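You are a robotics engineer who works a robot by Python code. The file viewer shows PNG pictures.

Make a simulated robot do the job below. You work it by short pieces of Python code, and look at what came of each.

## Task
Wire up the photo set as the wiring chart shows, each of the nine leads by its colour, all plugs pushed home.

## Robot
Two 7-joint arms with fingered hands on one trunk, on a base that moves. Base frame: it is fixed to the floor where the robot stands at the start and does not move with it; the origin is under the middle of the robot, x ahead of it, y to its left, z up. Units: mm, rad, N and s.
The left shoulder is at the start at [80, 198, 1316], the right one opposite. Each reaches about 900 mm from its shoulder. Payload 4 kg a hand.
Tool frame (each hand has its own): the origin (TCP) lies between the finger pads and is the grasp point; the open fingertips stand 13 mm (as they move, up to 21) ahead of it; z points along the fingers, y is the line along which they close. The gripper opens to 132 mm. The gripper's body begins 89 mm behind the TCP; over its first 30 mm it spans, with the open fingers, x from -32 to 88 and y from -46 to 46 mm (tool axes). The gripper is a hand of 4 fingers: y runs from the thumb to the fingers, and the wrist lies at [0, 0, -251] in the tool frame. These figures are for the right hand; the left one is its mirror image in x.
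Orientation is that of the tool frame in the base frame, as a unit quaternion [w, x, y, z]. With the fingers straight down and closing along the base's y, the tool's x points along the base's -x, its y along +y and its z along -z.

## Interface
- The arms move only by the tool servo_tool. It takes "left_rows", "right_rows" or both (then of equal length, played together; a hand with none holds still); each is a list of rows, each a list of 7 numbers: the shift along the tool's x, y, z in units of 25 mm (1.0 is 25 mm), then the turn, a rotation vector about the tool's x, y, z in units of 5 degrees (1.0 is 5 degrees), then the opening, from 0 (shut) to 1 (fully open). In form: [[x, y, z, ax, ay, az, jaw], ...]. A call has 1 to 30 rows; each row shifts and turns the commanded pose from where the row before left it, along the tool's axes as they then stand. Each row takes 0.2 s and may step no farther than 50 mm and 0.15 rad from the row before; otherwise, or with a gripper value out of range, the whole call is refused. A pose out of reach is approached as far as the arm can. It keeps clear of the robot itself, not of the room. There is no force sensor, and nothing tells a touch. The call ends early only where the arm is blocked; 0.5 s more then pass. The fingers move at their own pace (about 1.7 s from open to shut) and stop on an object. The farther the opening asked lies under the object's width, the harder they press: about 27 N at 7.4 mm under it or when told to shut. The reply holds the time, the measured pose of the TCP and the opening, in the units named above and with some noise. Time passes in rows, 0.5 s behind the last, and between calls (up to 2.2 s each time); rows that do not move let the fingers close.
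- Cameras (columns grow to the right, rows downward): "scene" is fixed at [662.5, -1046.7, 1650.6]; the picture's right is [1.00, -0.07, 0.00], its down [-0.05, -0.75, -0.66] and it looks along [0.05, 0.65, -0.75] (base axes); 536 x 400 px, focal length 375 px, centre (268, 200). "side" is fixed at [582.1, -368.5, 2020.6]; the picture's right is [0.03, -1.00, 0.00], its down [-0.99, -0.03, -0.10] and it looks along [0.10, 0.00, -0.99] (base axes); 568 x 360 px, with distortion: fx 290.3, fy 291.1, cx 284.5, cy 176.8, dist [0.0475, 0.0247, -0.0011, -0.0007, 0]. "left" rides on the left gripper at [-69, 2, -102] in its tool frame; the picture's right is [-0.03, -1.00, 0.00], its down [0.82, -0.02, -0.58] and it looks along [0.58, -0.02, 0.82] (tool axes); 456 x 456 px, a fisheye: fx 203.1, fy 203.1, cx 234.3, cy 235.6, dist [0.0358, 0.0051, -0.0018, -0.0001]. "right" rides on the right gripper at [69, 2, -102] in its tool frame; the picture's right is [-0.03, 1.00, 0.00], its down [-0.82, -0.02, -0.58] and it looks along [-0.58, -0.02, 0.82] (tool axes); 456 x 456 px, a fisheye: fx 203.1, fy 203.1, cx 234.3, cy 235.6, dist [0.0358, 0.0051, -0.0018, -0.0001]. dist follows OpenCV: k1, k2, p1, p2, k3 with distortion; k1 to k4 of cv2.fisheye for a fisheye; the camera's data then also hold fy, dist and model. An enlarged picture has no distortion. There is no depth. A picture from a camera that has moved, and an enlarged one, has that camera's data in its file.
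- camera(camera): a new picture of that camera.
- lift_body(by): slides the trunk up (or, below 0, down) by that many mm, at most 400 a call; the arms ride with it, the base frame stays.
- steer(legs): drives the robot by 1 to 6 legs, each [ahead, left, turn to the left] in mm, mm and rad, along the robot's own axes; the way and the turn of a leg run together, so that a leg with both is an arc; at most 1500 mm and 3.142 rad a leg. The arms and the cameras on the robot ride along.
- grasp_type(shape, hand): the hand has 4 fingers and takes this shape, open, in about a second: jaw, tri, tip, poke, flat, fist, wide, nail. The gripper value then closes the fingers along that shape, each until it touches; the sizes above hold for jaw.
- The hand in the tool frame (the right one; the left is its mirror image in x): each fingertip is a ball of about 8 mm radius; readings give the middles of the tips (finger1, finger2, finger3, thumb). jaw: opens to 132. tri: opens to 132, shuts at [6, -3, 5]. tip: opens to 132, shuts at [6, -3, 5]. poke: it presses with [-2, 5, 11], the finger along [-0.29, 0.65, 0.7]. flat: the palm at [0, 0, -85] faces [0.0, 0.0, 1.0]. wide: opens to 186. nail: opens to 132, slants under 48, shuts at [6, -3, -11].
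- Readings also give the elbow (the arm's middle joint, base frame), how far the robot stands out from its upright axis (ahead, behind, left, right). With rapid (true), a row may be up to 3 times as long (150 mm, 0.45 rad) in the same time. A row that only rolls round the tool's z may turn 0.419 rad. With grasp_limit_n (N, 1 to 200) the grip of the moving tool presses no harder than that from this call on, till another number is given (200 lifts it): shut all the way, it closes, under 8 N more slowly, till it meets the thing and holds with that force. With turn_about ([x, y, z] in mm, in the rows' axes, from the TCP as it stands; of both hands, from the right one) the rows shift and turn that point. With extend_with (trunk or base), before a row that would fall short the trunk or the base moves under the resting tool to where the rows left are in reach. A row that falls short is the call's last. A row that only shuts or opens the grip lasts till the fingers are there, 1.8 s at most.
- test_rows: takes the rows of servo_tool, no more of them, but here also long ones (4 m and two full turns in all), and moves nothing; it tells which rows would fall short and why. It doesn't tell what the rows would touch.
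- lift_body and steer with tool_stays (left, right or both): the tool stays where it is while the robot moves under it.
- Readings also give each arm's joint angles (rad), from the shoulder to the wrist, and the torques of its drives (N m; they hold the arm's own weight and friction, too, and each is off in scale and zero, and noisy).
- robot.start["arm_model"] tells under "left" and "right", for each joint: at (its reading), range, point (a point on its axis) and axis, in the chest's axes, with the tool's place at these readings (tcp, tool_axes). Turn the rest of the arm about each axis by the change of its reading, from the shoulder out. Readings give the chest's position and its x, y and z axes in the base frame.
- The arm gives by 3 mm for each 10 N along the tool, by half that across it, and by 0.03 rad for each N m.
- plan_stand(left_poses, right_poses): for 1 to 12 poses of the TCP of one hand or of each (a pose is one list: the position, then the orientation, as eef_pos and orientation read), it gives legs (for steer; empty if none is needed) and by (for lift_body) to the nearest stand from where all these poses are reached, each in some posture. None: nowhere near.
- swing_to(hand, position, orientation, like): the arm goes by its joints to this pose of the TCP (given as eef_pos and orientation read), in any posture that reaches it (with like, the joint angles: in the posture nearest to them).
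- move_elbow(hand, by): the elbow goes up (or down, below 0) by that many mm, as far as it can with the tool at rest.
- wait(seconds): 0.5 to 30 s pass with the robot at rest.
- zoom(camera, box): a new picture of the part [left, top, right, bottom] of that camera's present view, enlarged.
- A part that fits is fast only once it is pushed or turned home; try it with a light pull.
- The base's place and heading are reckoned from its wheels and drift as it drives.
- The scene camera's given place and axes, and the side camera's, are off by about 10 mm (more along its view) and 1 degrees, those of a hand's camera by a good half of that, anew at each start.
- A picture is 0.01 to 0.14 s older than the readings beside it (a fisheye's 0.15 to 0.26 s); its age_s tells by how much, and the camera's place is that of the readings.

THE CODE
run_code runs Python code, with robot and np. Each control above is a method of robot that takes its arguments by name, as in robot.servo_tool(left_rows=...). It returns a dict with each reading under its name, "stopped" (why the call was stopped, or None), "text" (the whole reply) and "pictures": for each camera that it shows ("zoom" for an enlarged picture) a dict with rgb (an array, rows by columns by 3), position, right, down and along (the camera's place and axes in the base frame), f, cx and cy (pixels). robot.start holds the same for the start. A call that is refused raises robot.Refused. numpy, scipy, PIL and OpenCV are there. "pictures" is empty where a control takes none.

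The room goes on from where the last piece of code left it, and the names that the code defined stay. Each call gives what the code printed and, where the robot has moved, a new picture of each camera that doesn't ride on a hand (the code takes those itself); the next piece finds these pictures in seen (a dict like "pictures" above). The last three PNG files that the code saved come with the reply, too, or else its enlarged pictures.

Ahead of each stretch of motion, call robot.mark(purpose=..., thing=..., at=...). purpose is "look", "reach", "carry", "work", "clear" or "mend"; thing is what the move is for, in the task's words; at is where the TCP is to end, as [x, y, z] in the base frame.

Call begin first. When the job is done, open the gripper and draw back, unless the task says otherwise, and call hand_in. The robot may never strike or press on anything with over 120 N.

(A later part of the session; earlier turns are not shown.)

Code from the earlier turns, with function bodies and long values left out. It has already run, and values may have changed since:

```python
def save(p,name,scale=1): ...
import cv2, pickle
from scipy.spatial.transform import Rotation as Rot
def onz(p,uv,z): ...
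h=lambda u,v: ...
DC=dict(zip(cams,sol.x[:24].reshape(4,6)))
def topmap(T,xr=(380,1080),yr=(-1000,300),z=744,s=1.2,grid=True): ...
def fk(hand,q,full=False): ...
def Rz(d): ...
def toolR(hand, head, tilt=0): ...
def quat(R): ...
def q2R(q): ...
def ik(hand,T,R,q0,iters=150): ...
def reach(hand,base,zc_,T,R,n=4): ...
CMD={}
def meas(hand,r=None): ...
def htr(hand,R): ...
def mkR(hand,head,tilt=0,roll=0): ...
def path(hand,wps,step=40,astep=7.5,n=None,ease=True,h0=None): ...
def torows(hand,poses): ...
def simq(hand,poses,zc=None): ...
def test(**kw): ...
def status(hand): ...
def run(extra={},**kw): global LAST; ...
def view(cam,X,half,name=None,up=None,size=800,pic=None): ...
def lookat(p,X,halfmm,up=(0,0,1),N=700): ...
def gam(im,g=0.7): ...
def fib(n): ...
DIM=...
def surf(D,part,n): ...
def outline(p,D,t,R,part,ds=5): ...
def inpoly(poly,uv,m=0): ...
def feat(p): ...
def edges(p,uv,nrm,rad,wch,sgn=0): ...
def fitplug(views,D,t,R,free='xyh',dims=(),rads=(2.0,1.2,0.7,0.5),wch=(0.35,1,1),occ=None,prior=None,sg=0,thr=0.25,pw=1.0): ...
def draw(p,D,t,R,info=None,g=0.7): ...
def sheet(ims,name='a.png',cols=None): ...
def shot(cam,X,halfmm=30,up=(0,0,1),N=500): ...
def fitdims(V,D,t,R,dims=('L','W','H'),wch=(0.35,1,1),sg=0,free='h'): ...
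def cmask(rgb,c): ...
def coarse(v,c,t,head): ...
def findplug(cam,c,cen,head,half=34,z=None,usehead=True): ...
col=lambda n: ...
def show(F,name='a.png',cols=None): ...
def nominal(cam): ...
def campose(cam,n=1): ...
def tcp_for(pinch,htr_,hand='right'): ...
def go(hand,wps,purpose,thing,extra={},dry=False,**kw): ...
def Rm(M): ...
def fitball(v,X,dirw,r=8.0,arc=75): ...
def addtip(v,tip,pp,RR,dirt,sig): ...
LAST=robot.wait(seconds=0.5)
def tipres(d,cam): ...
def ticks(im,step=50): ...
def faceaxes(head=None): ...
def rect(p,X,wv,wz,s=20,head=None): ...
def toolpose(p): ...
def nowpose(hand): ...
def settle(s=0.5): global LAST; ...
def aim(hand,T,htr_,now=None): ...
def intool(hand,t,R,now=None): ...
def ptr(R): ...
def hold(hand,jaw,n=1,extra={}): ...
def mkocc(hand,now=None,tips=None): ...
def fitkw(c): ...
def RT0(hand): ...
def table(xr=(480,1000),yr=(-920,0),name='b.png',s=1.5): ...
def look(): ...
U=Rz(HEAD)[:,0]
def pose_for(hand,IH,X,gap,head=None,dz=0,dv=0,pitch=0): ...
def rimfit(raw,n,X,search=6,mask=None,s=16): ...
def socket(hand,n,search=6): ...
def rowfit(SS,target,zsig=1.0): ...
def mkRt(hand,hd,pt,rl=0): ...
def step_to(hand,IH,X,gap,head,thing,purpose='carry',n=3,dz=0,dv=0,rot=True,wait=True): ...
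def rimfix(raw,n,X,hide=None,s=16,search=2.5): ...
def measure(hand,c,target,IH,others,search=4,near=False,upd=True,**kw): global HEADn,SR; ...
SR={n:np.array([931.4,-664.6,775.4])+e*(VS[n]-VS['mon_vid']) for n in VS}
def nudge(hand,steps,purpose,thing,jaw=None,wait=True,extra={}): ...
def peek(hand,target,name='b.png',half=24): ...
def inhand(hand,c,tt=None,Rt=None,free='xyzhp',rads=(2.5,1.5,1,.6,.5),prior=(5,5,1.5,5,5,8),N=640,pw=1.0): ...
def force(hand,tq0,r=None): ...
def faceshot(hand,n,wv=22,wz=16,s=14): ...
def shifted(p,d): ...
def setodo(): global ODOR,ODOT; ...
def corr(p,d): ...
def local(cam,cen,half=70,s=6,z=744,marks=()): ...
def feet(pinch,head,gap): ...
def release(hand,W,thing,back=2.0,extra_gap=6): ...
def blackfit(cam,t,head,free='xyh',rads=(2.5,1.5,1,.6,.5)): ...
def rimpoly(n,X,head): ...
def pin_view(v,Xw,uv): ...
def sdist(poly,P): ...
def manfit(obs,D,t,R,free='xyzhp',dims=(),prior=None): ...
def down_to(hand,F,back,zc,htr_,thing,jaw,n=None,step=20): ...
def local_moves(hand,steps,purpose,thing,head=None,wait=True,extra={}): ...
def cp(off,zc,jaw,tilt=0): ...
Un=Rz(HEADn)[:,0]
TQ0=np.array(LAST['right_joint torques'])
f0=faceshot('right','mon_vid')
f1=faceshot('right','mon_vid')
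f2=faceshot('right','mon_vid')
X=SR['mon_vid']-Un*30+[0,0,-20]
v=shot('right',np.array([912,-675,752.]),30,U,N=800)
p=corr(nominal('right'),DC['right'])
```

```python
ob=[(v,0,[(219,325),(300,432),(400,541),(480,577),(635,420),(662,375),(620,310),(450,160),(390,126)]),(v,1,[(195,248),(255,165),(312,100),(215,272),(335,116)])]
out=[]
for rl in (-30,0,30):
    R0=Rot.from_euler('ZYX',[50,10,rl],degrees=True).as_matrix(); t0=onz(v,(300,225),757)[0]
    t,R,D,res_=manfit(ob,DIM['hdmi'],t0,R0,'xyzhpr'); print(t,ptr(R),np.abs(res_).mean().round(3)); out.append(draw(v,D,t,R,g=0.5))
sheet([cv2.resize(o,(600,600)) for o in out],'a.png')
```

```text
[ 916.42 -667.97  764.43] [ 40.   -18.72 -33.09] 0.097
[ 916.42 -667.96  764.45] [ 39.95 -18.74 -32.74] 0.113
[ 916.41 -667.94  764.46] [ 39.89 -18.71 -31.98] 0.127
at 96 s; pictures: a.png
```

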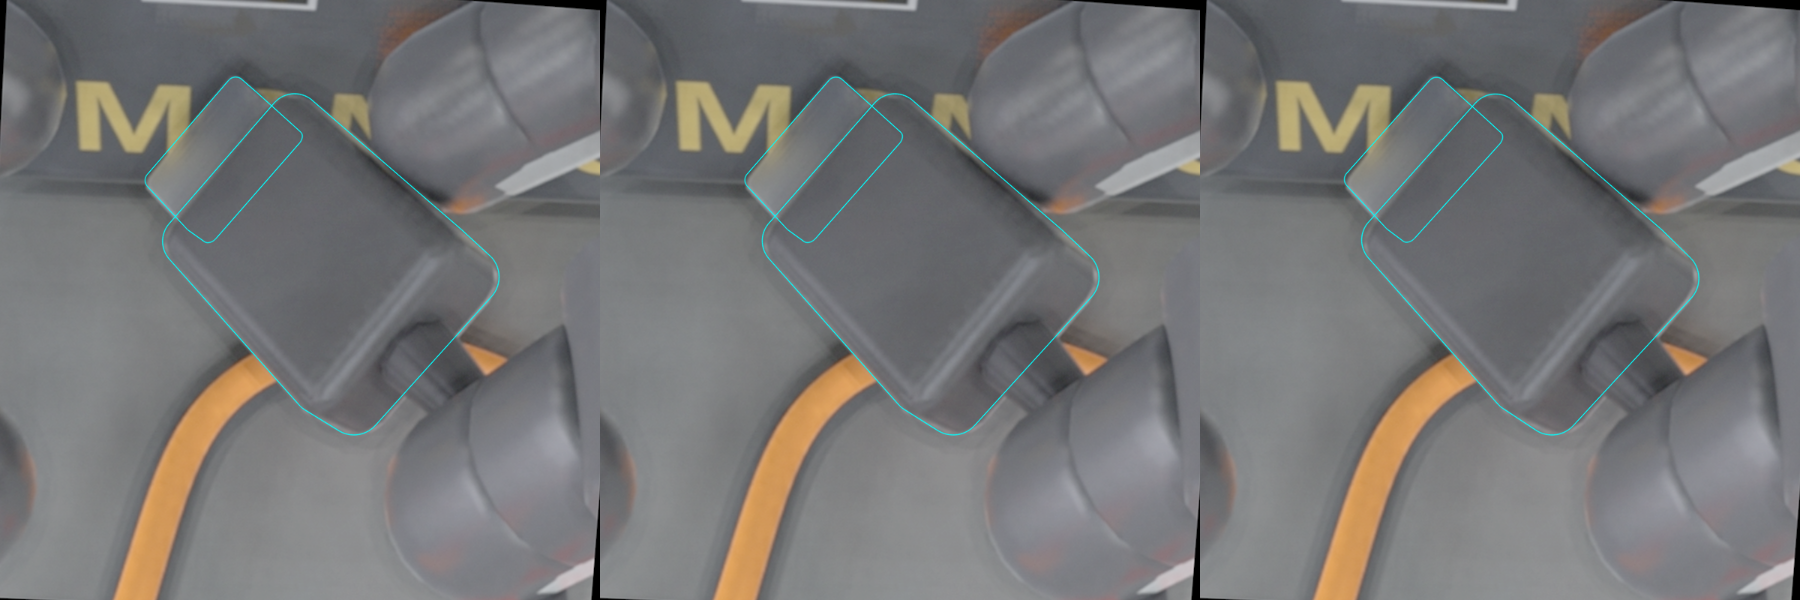

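```python
local_moves('right',[(-1,0,6),(-4,0,16),(-15,-4,30),(-35,-12,45)],'mend','black lead plug, fallen'); settle()
X=SR['mon_vid']-Un*35+[0,-10,-25]
sheet([gam(shot(c,X,60,(1,0,0) if c=='side' else U if c=='right' else (0,0,1),N=640)['rgb'],0.55) for c in ('right','scene','side')],'b.png'); save(nominal('right'),'a.png',2)
```

```text
right t 97.6 pos [ 864.6 -688.5  827.9] htr [8.49 0.01 0.11] cmd-meas [-1.66 -1.55  0.33] gap 26.9 q [0.424, 0.211, 0.401, 1.223, 2.293, 2.32, 0.157] chest [355.1, -307.1, 1317.8]
at 100 s; pictures: scene, side, b.png, a.png
```

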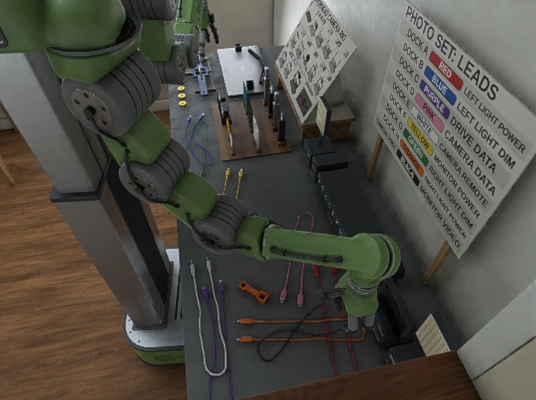

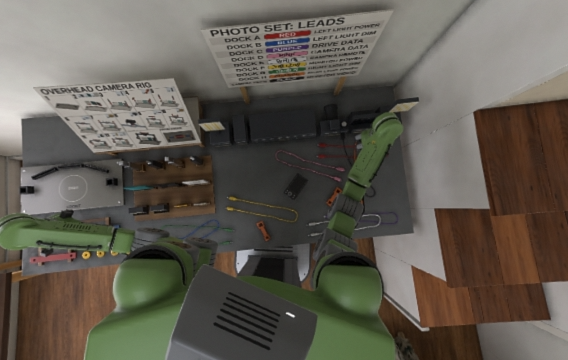

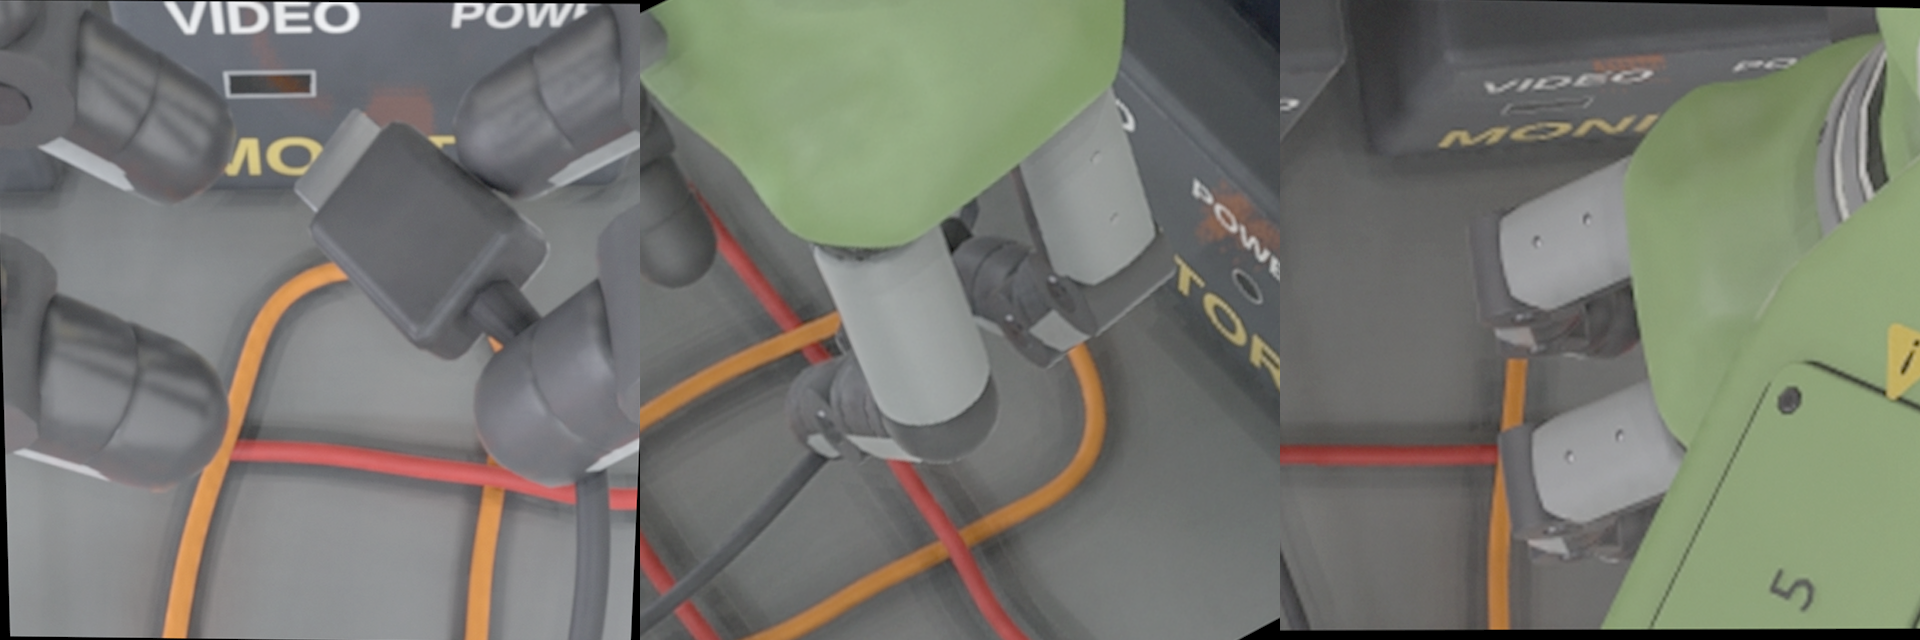

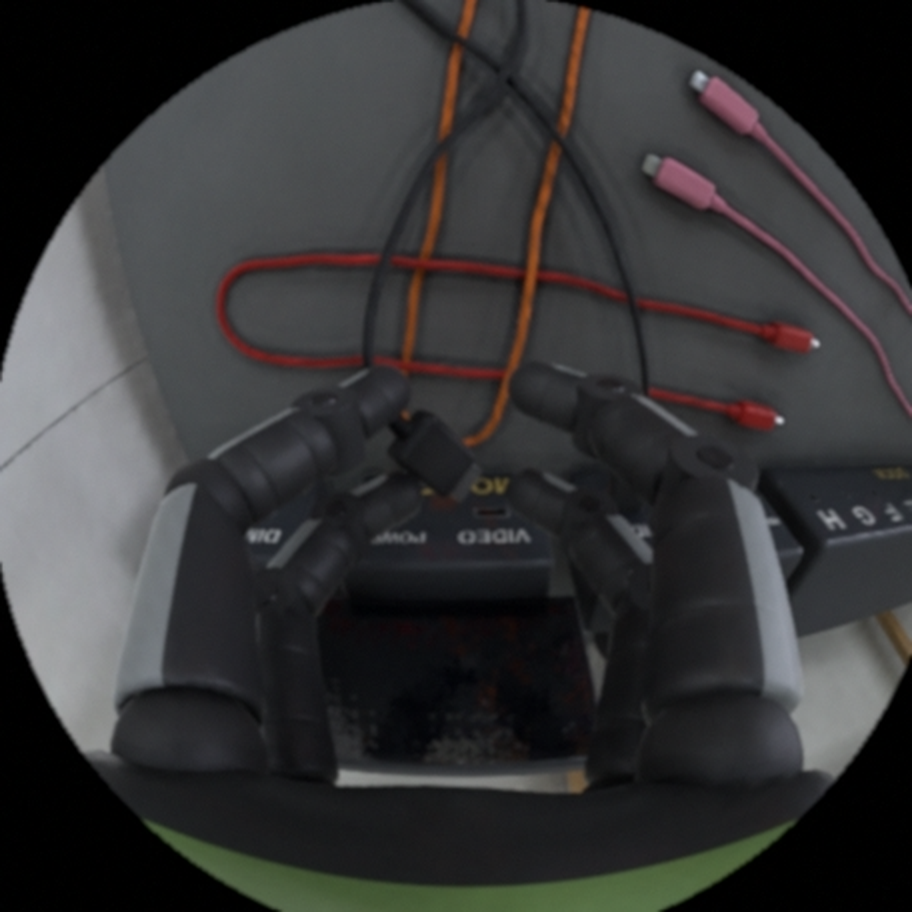

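```python
J=26/132
go('right',[(np.array([815,-760,825.]),(-20,0),J),(np.array([765,-795,790.]),(-45,0),J),(np.array([760,-798,768.]),(-48,0),J)],'mend','black lead plug, fallen',step=22,astep=6); settle()
def around(X,name='b.png',half=60,cams=('right','scene','side')):
    up=-CMD['right'][1][:,0]
    sheet([gam(shot(c,X,half,(1,0,0) if c=='side' else up if c=='right' else (0,0,1),N=640)['rgb'],0.55) for c in cams],name)
around(CMD['right'][0]+[0,0,-18]); save(nominal('right'),'a.png',2)
```

```text
right t 102.4 pos [ 761.2 -796.   767.5] htr [-48.05  -0.     0.  ] cmd-meas [-1.2 -2.   0.5] gap 26.7 q [0.749, 0.18, 0.232, 1.299, 2.416, 2.117, 0.946] chest [355.0, -307.6, 1317.8]
at 103 s; pictures: scene, side, b.png, a.png
```

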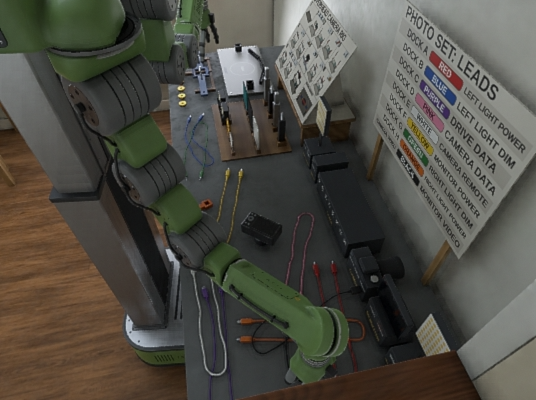

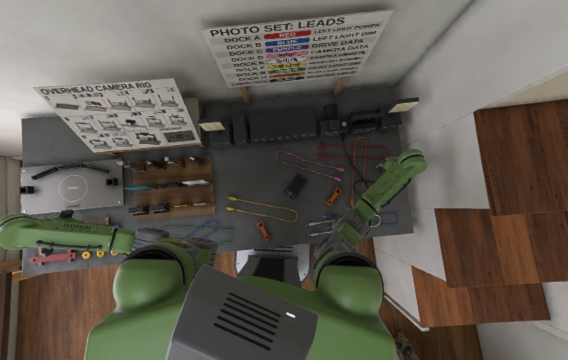

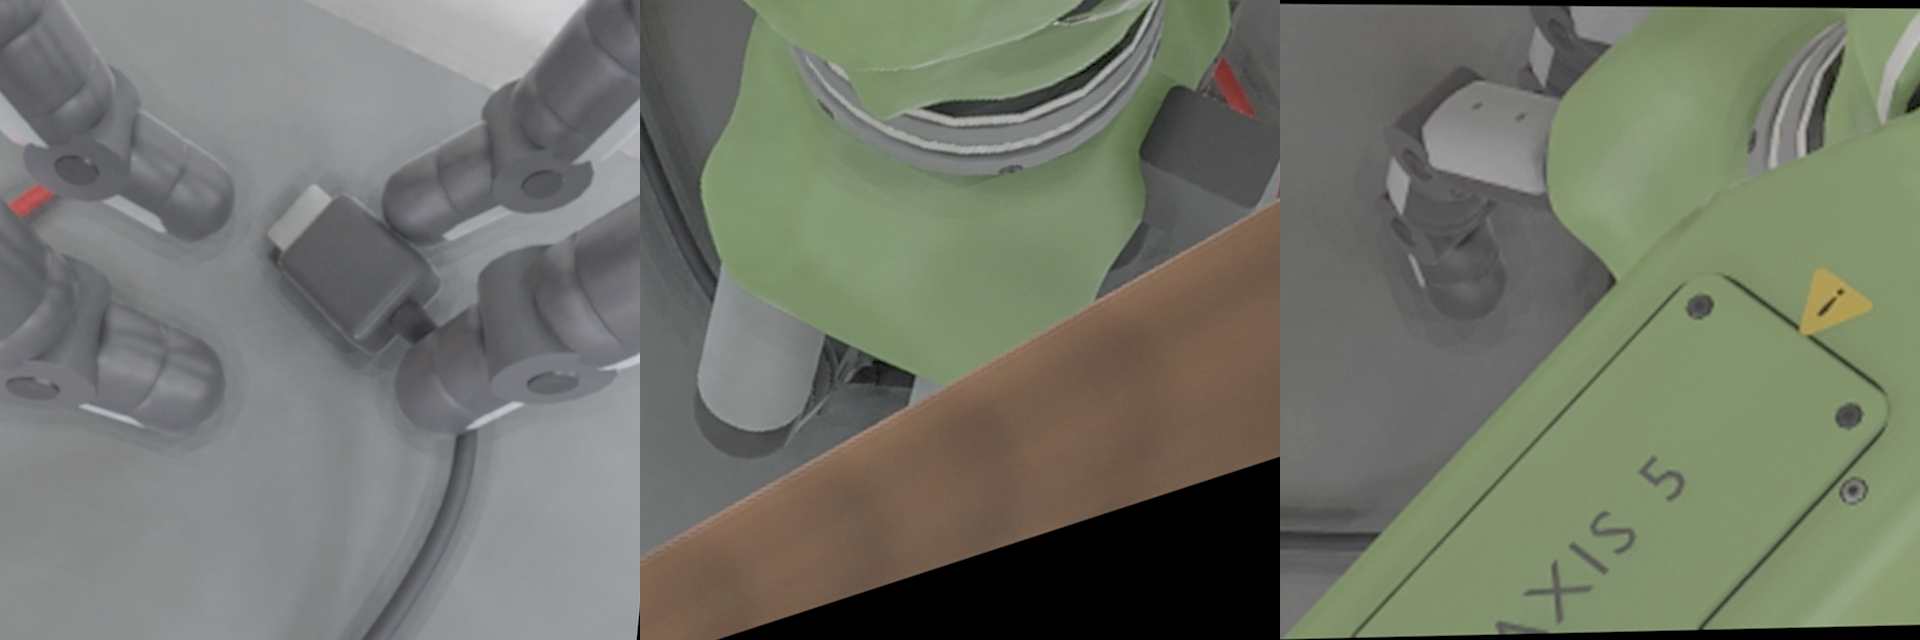

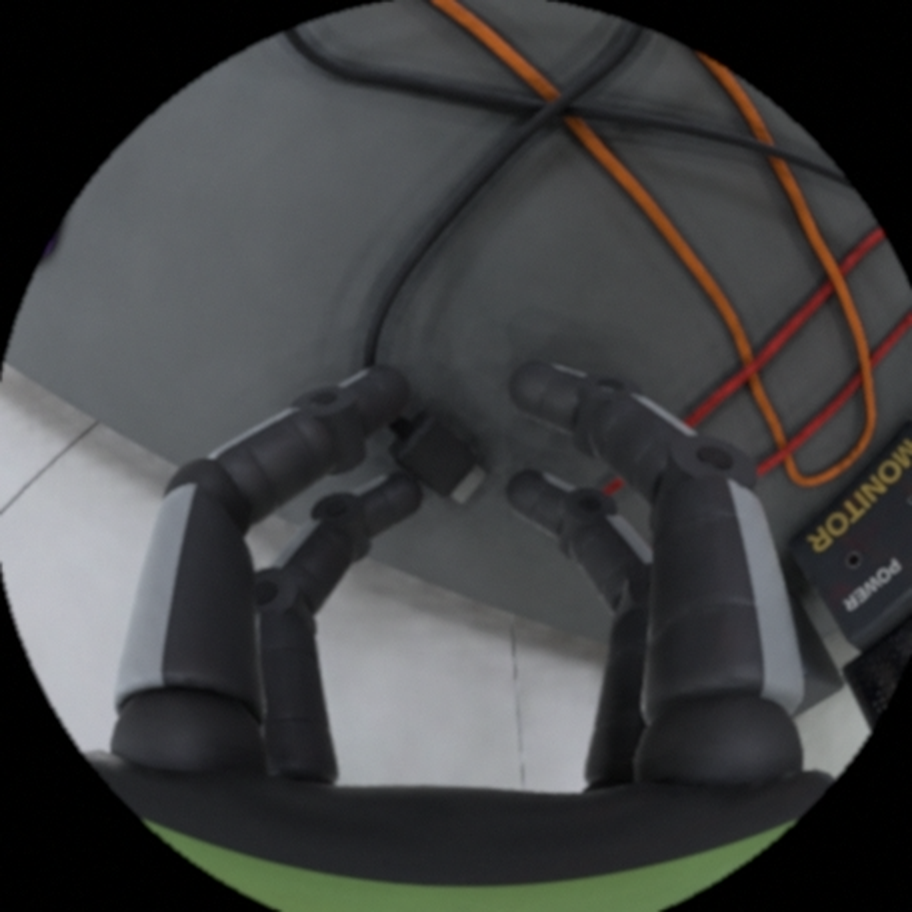

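```python
local_moves('right',[(0,9,0,44/132),(0,18,0,62/132),(0,27,0,80/132),(0,27,0),(0,24,8),(0,20,20)],'mend','black lead plug, fallen')
around(np.array([765,-810,750.])); save(nominal('right'),'a.png',2)
```

```text
right t 105.5 pos [ 776.8 -783.9  788.7] htr [-47.9  -0.    0. ] cmd-meas [-1.94 -0.72 -0.7 ] gap 81.3 q [0.703, 0.166, 0.276, 1.328, 2.36, 2.208, 0.934] chest [354.8, -307.4, 1317.8]
at 105 s; pictures: scene, side, b.png, a.png
```

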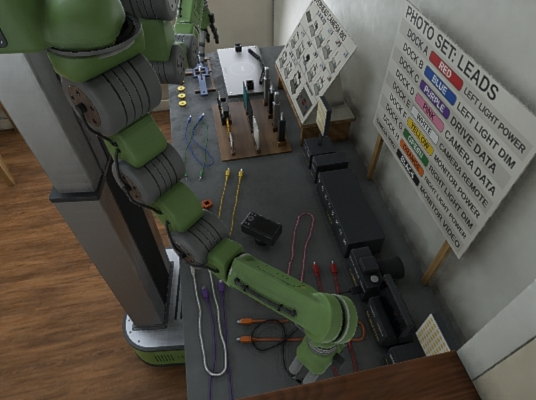

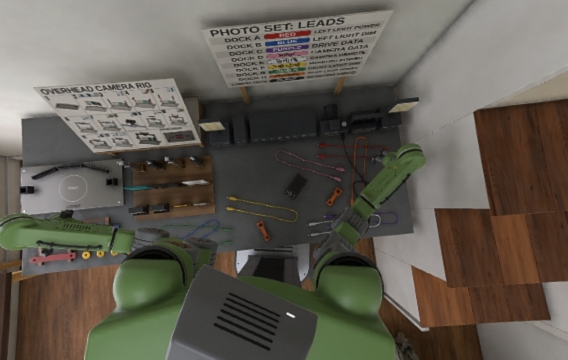

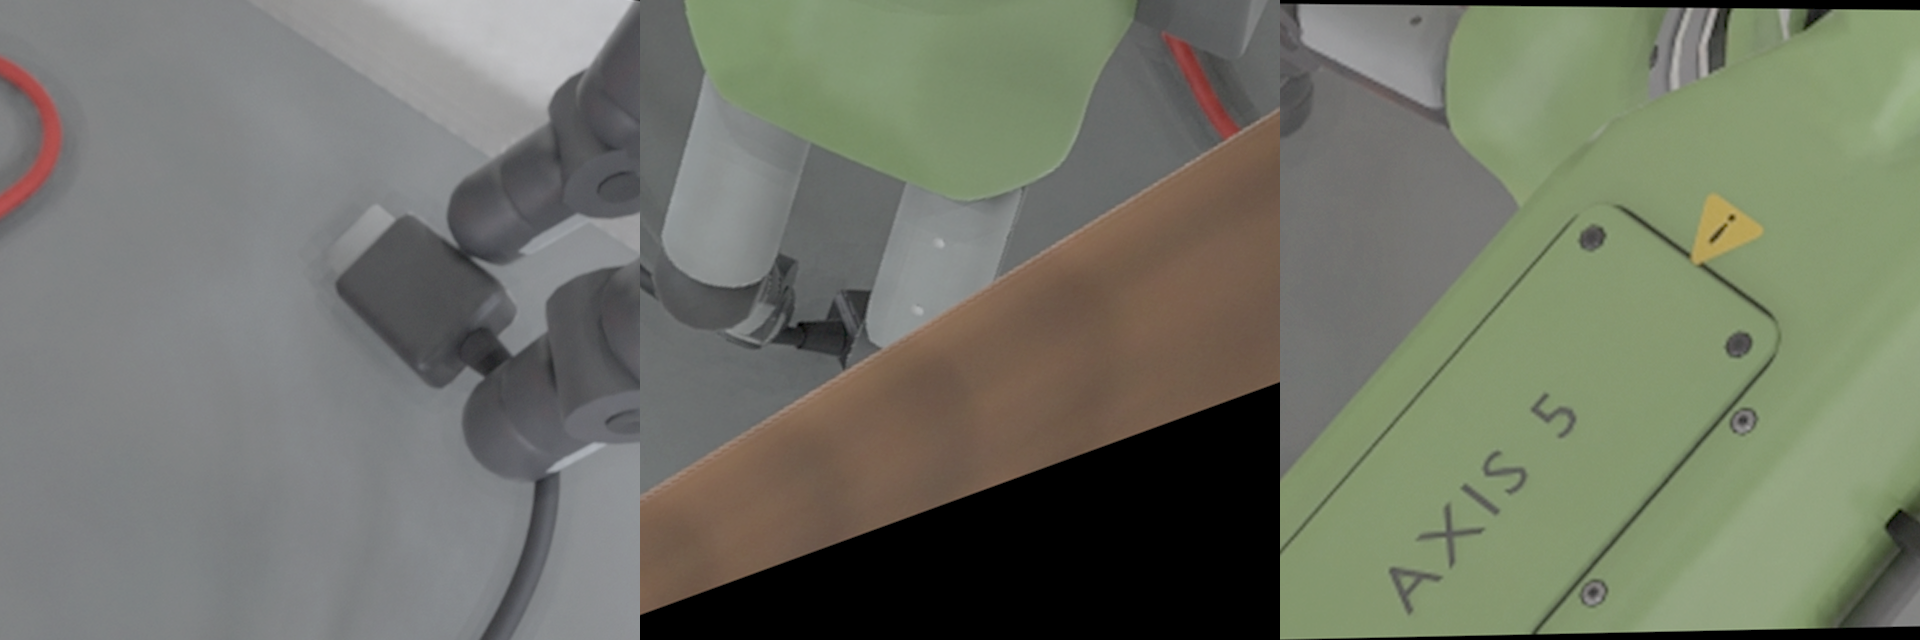

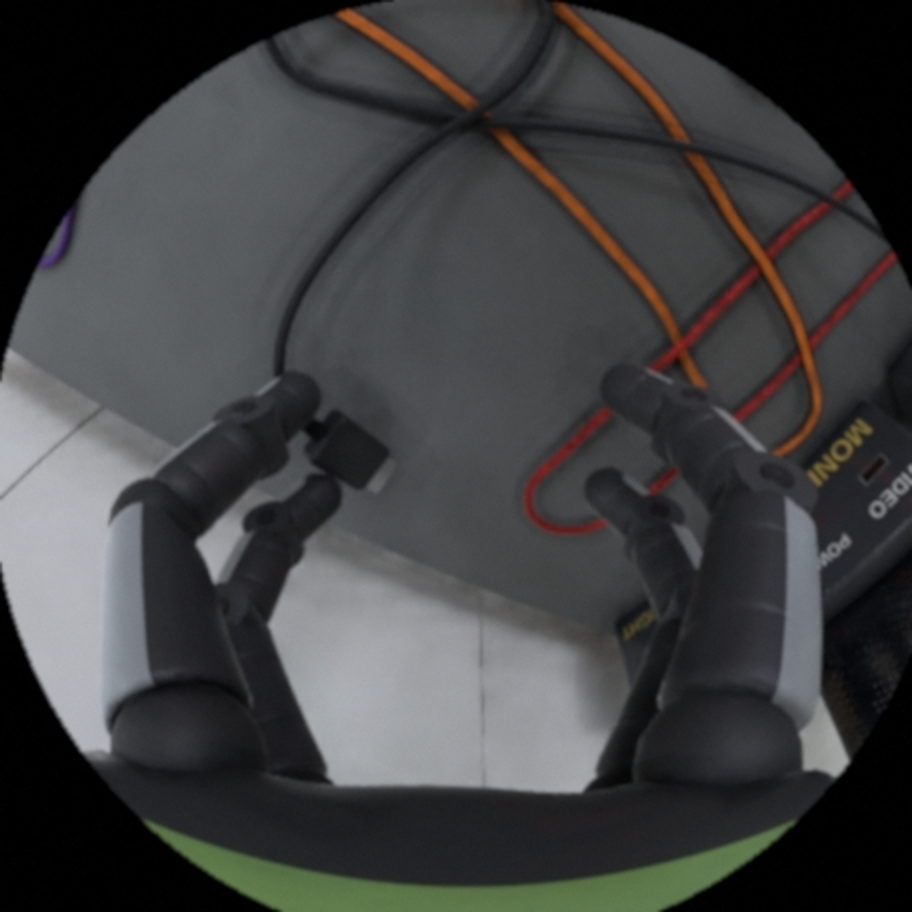

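```python
p_,Q_=nowpose('right'); tips=np.array(LAST['right_fingertips']); print(tips); th=p_+Q_@tips[3]
v=shot('right',p_+Q_@[-10,-42,15],30,-Q_[:,0],N=700)
sheet([gam(shot('scene',th-[0,0,6],22,N=700)['rgb'],0.45),ticks(gam(v['rgb'],0.5))],'a.png')
sheet([gam(shot('left',th-[0,0,6],70,N=700)['rgb'],0.5)],'b.png')
```

```text
[[ 18.6  48.2   6. ]
 [-18.1  48.3   6.6]
 [-17.9 -48.5   4.8]
 [ 18.2 -48.3   5.2]]
at 105 s; pictures: a.png, b.png
```

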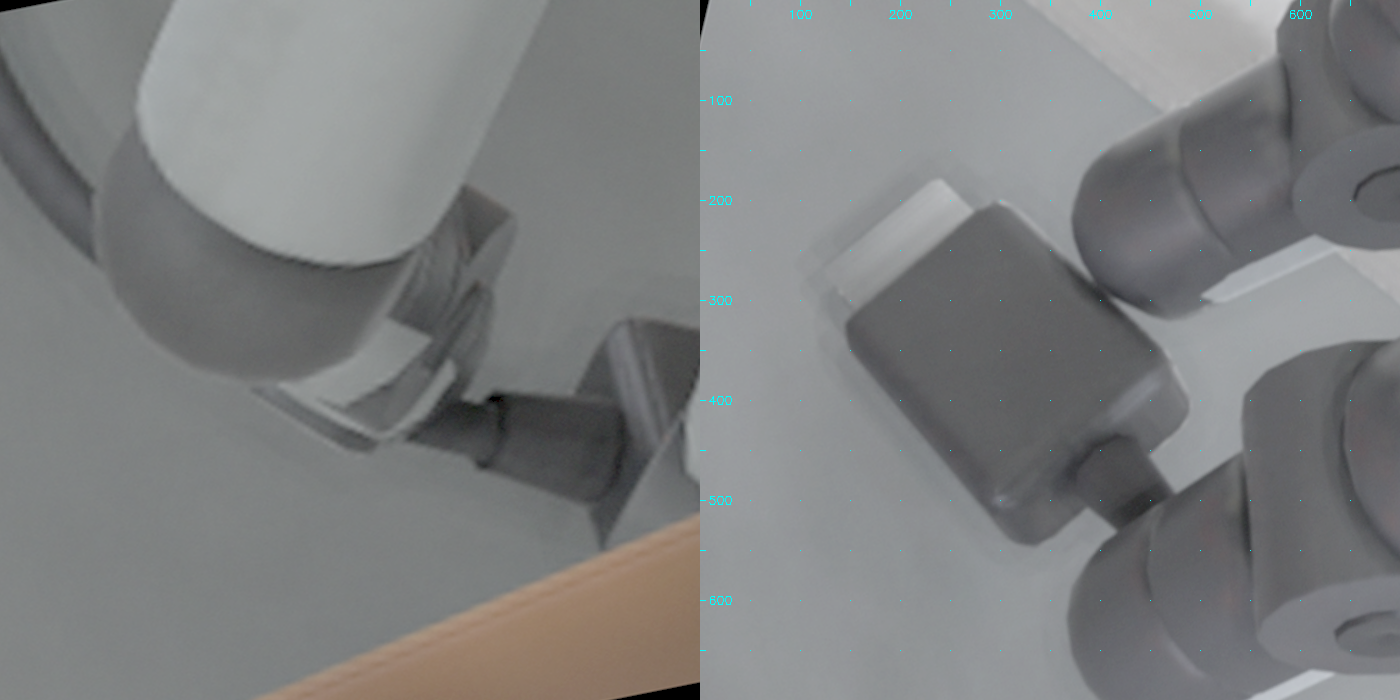

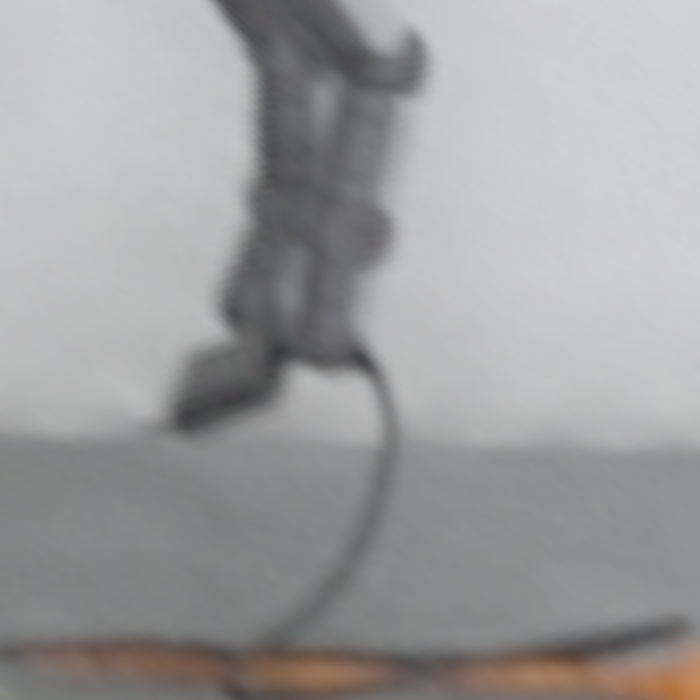

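```python
local_moves('right',[(0,-8,0,56/132),(0,-16,0,34/132),(0,-21,0,20/132),(0,-24,-4,10/132),(0,-24,-12)],'mend','black lead plug, fallen'); settle()
p_,Q_=nowpose('right'); print(LAST['right_fingertips']); TQ0=np.array(LAST['right_joint torques'])
v=shot('right',p_+Q_@[-8,0,15],32,-Q_[:,0],N=800); sheet([ticks(gam(v['rgb'],0.5)),gam(shot('left',p_-[0,0,15],60,N=600)['rgb'],0.5)],'a.png')
```

```text
right t 107.5 pos [ 757.7 -796.7  777.2] htr [-47.9  -0.    0. ] cmd-meas [-0.67 -3.98 -1.2 ] gap 10.4 q [0.754, 0.159, 0.258, 1.323, 2.391, 2.159, 0.915] chest [354.8, -307.4, 1317.8]
[[17.8, 12.7, 4.2], [-19.0, 13.4, 5.9], [-18.2, -13.4, 4.9], [18.0, -14.0, 5.0]]
at 108 s; pictures: scene, side, a.png
```

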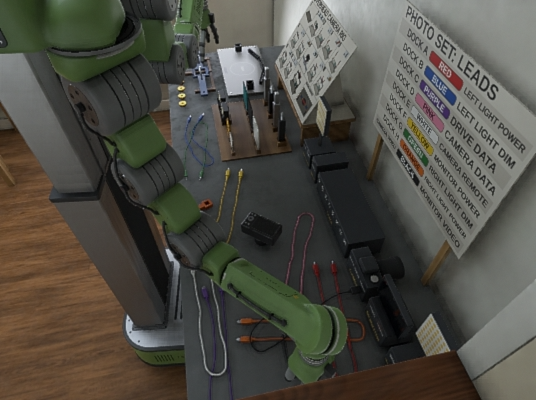

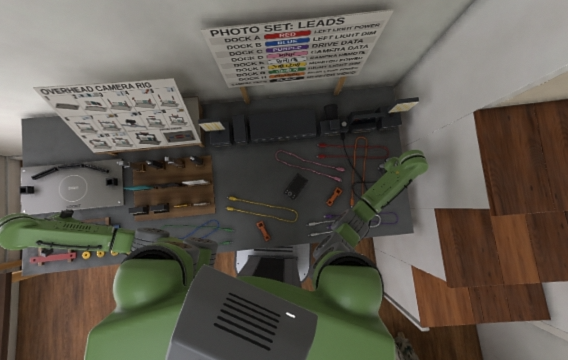

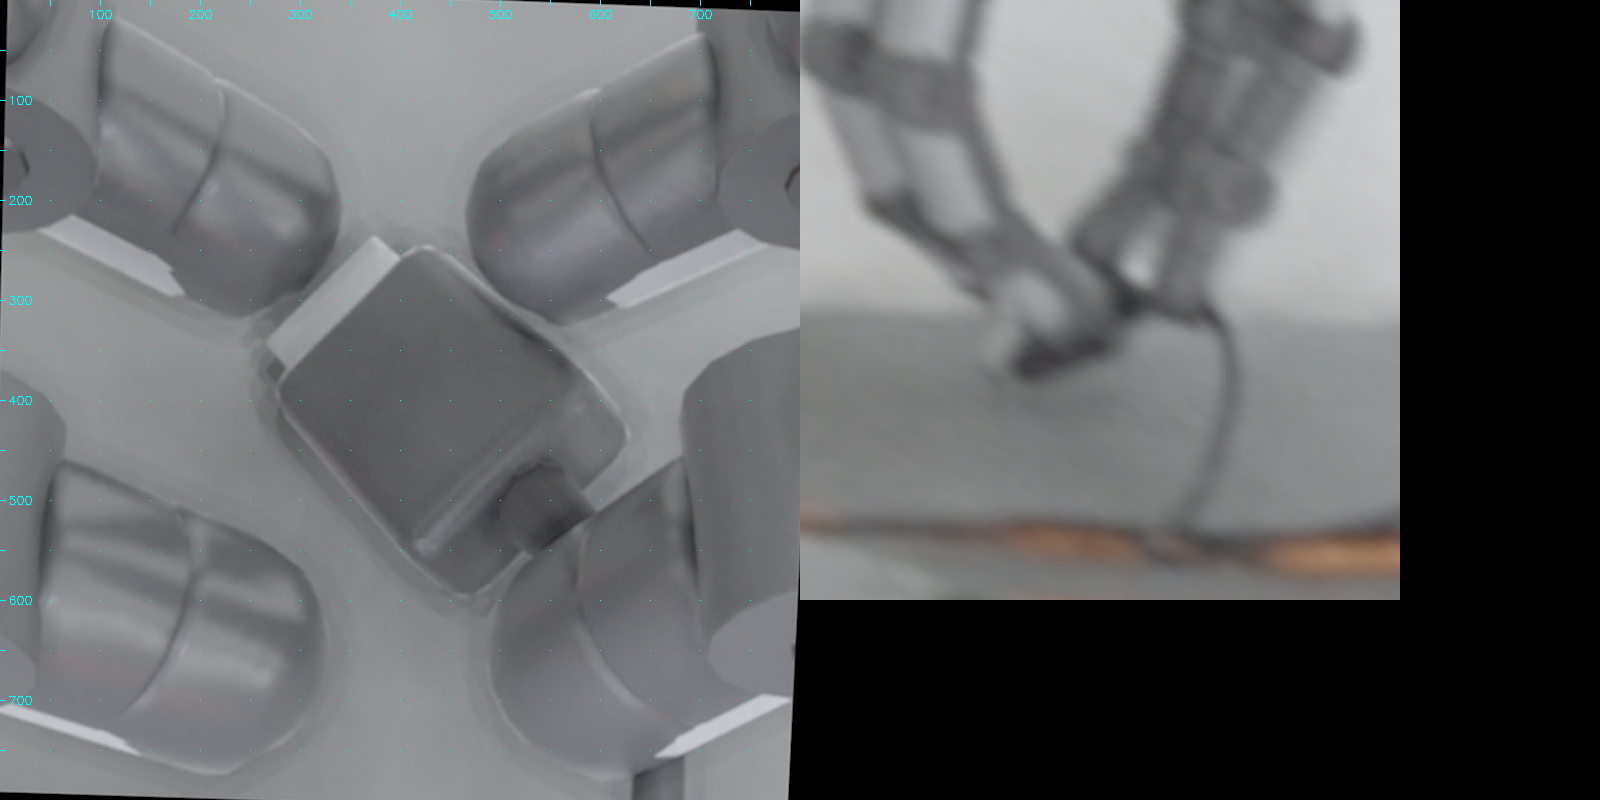

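```python
local_moves('right',[(0,0,-6),(0,0,-11),(0,0,-15)],'mend','black lead plug, fallen'); print(force('right',TQ0),LAST['right_fingertips'])
p_,Q_=nowpose('right'); v=shot('right',p_+Q_@[-8,0,15],32,-Q_[:,0],N=800); sheet([ticks(gam(v['rgb'],0.5)),gam(shot('left',p_-[0,0,15],60,N=600)['rgb'],0.5)],'a.png')
```

```text
right t 109.6 pos [ 759.7 -798.2  765.3] htr [-47.9    0.42   0.19] cmd-meas [-2.67 -2.48 -4.3 ] gap 10.8 q [0.759, 0.175, 0.23, 1.3, 2.431, 2.096, 0.946] chest [355.5, -305.7, 1317.4]
[-0.57 -0.27 -5.58] [[17.8, 12.7, 4.2], [-17.9, 12.0, 5.2], [-18.2, -13.4, 4.9], [19.4, -12.6, 4.5]]
at 110 s; pictures: scene, side, a.png
```

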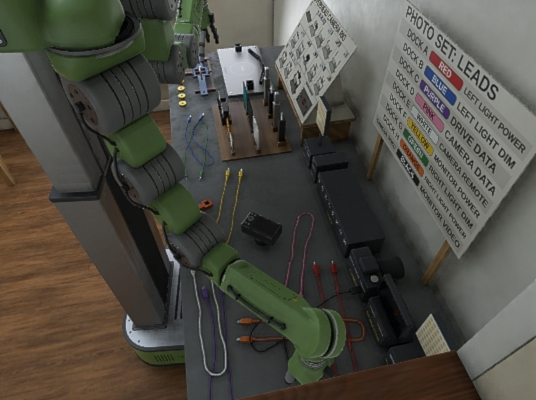

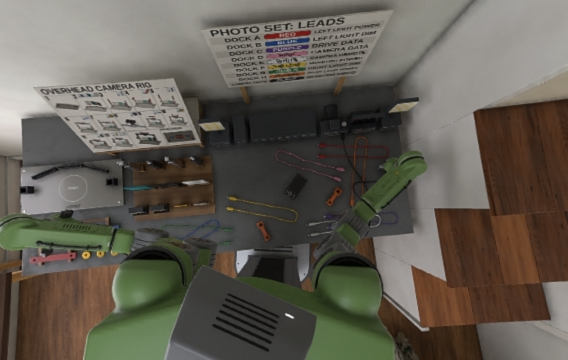

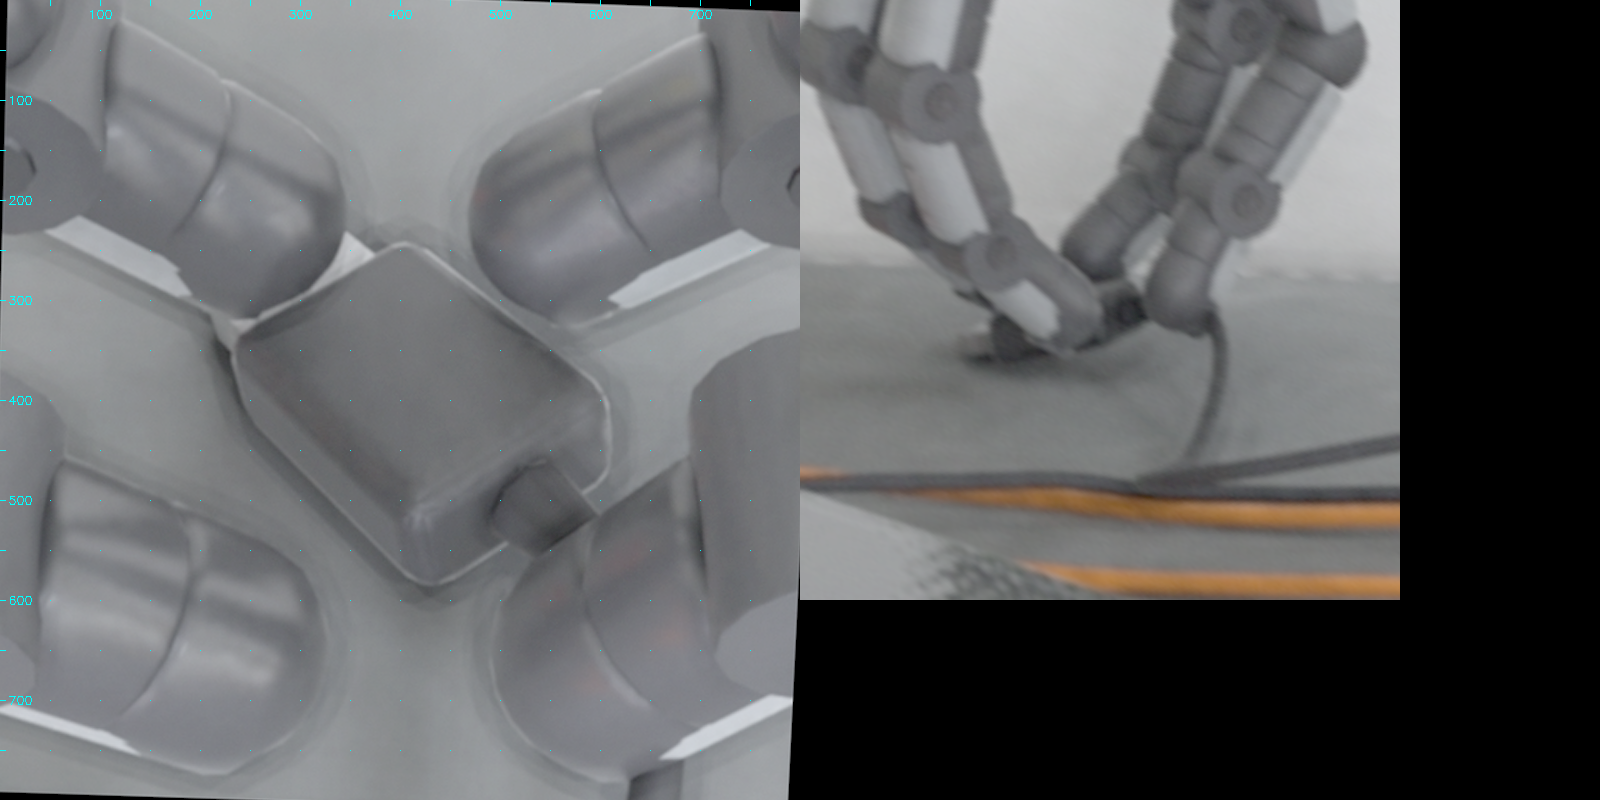

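```python
local_moves('right',[(0,0,-2.5),(0,-4,-2.5,18/132),(0,-8,-2.5,26/132),(0,-12,-2.5,34/132),(0,-16,-2.5,42/132),(0,-20,-2.5,50/132)],'mend','black lead plug, fallen'); print(force('right',TQ0),LAST['right_fingertips'])
p_,Q_=nowpose('right'); v=shot('right',p_+Q_@[-5,0,15],48,-Q_[:,0],N=800); sheet([ticks(gam(v['rgb'],0.5)),gam(shot('left',p_-[0,0,15],60,N=600)['rgb'],0.5)],'a.png')
```

```text
right t 112.1 pos [ 744.3 -811.4  758.7] htr [-47.9    0.1    0.05] cmd-meas [-2.14 -2.66 -0.2 ] gap 49.2 q [0.805, 0.173, 0.223, 1.29, 2.438, 2.077, 0.911] chest [356.5, -306.5, 1316.3]
[-0.78  0.75  1.99] [[18.6, 33.1, 5.4], [-17.9, 33.6, 4.7], [-17.9, -33.9, 4.8], [18.1, -32.5, 5.9]]
at 112 s; pictures: scene, side, a.png
```

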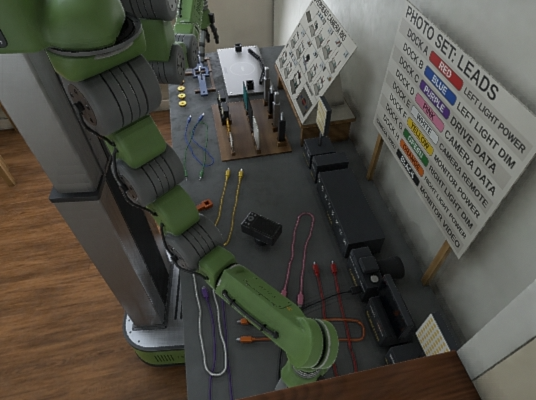

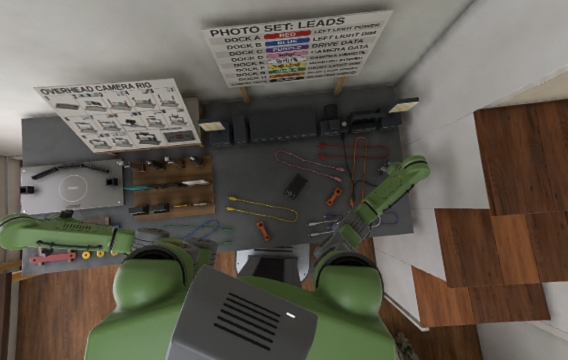

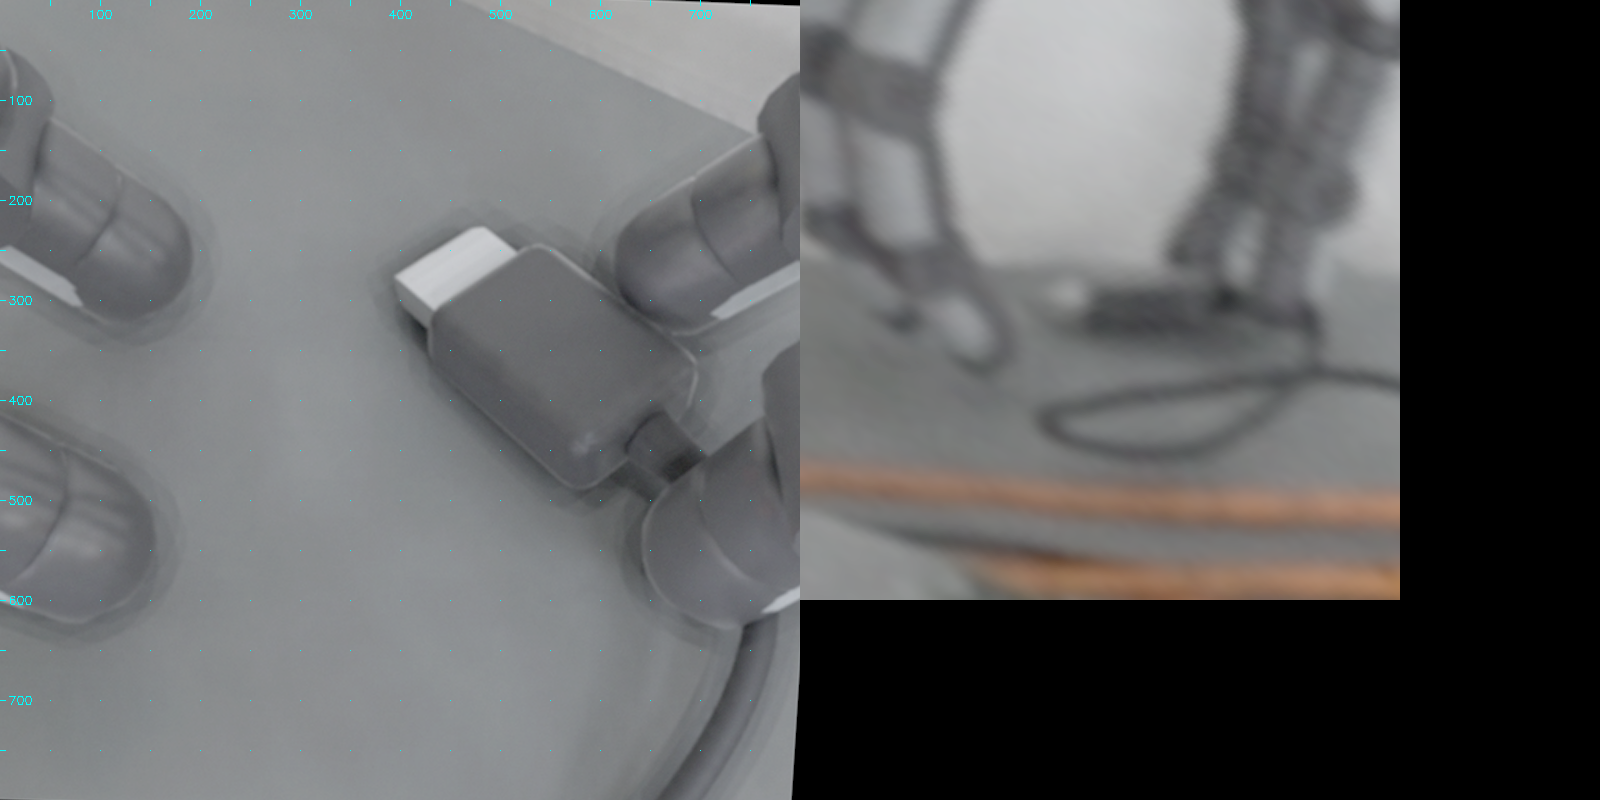

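```python
local_moves('right',[(0,3,10),(0,8,20),(0,16,20,26/132),(0,22,20,12/132),(0,24,20,2/132),(0,24,20)],'mend','black lead plug, fallen')
local_moves('right',[(0,0,-7),(0,0,-13),(0,0,-18)],'mend','black lead plug, fallen'); print(force('right',TQ0),LAST['right_fingertips'])
p_,Q_=nowpose('right'); v=shot('right',p_+Q_@[-8,0,15],32,-Q_[:,0],N=800); sheet([ticks(gam(v['rgb'],0.5)),gam(shot('left',p_-[0,0,15],60,N=600)['rgb'],0.5)],'a.png')
```

```text
right t 114.5 pos [ 762.8 -795.8  779.5] htr [-47.9    0.1    0.05] cmd-meas [-2.8 -2.2 -1. ] gap 0.0 q [0.749, 0.162, 0.264, 1.318, 2.384, 2.168, 0.915] chest [356.6, -306.4, 1316.3]
right t 116.5 pos [ 762.  -796.1  765.6] htr [-47.8    0.36   0.03] cmd-meas [-2.  -1.9 -5.1] gap 0.0 q [0.747, 0.169, 0.232, 1.304, 2.428, 2.096, 0.958] chest [355.6, -305.3, 1317.0]
[ 0.37  0.7  -6.51] [[17.7, 5.8, 6.9], [-17.4, 2.8, 6.1], [-18.0, -6.0, 6.1], [19.0, -3.0, 4.8]]
at 118 s; pictures: scene, side, a.png
```

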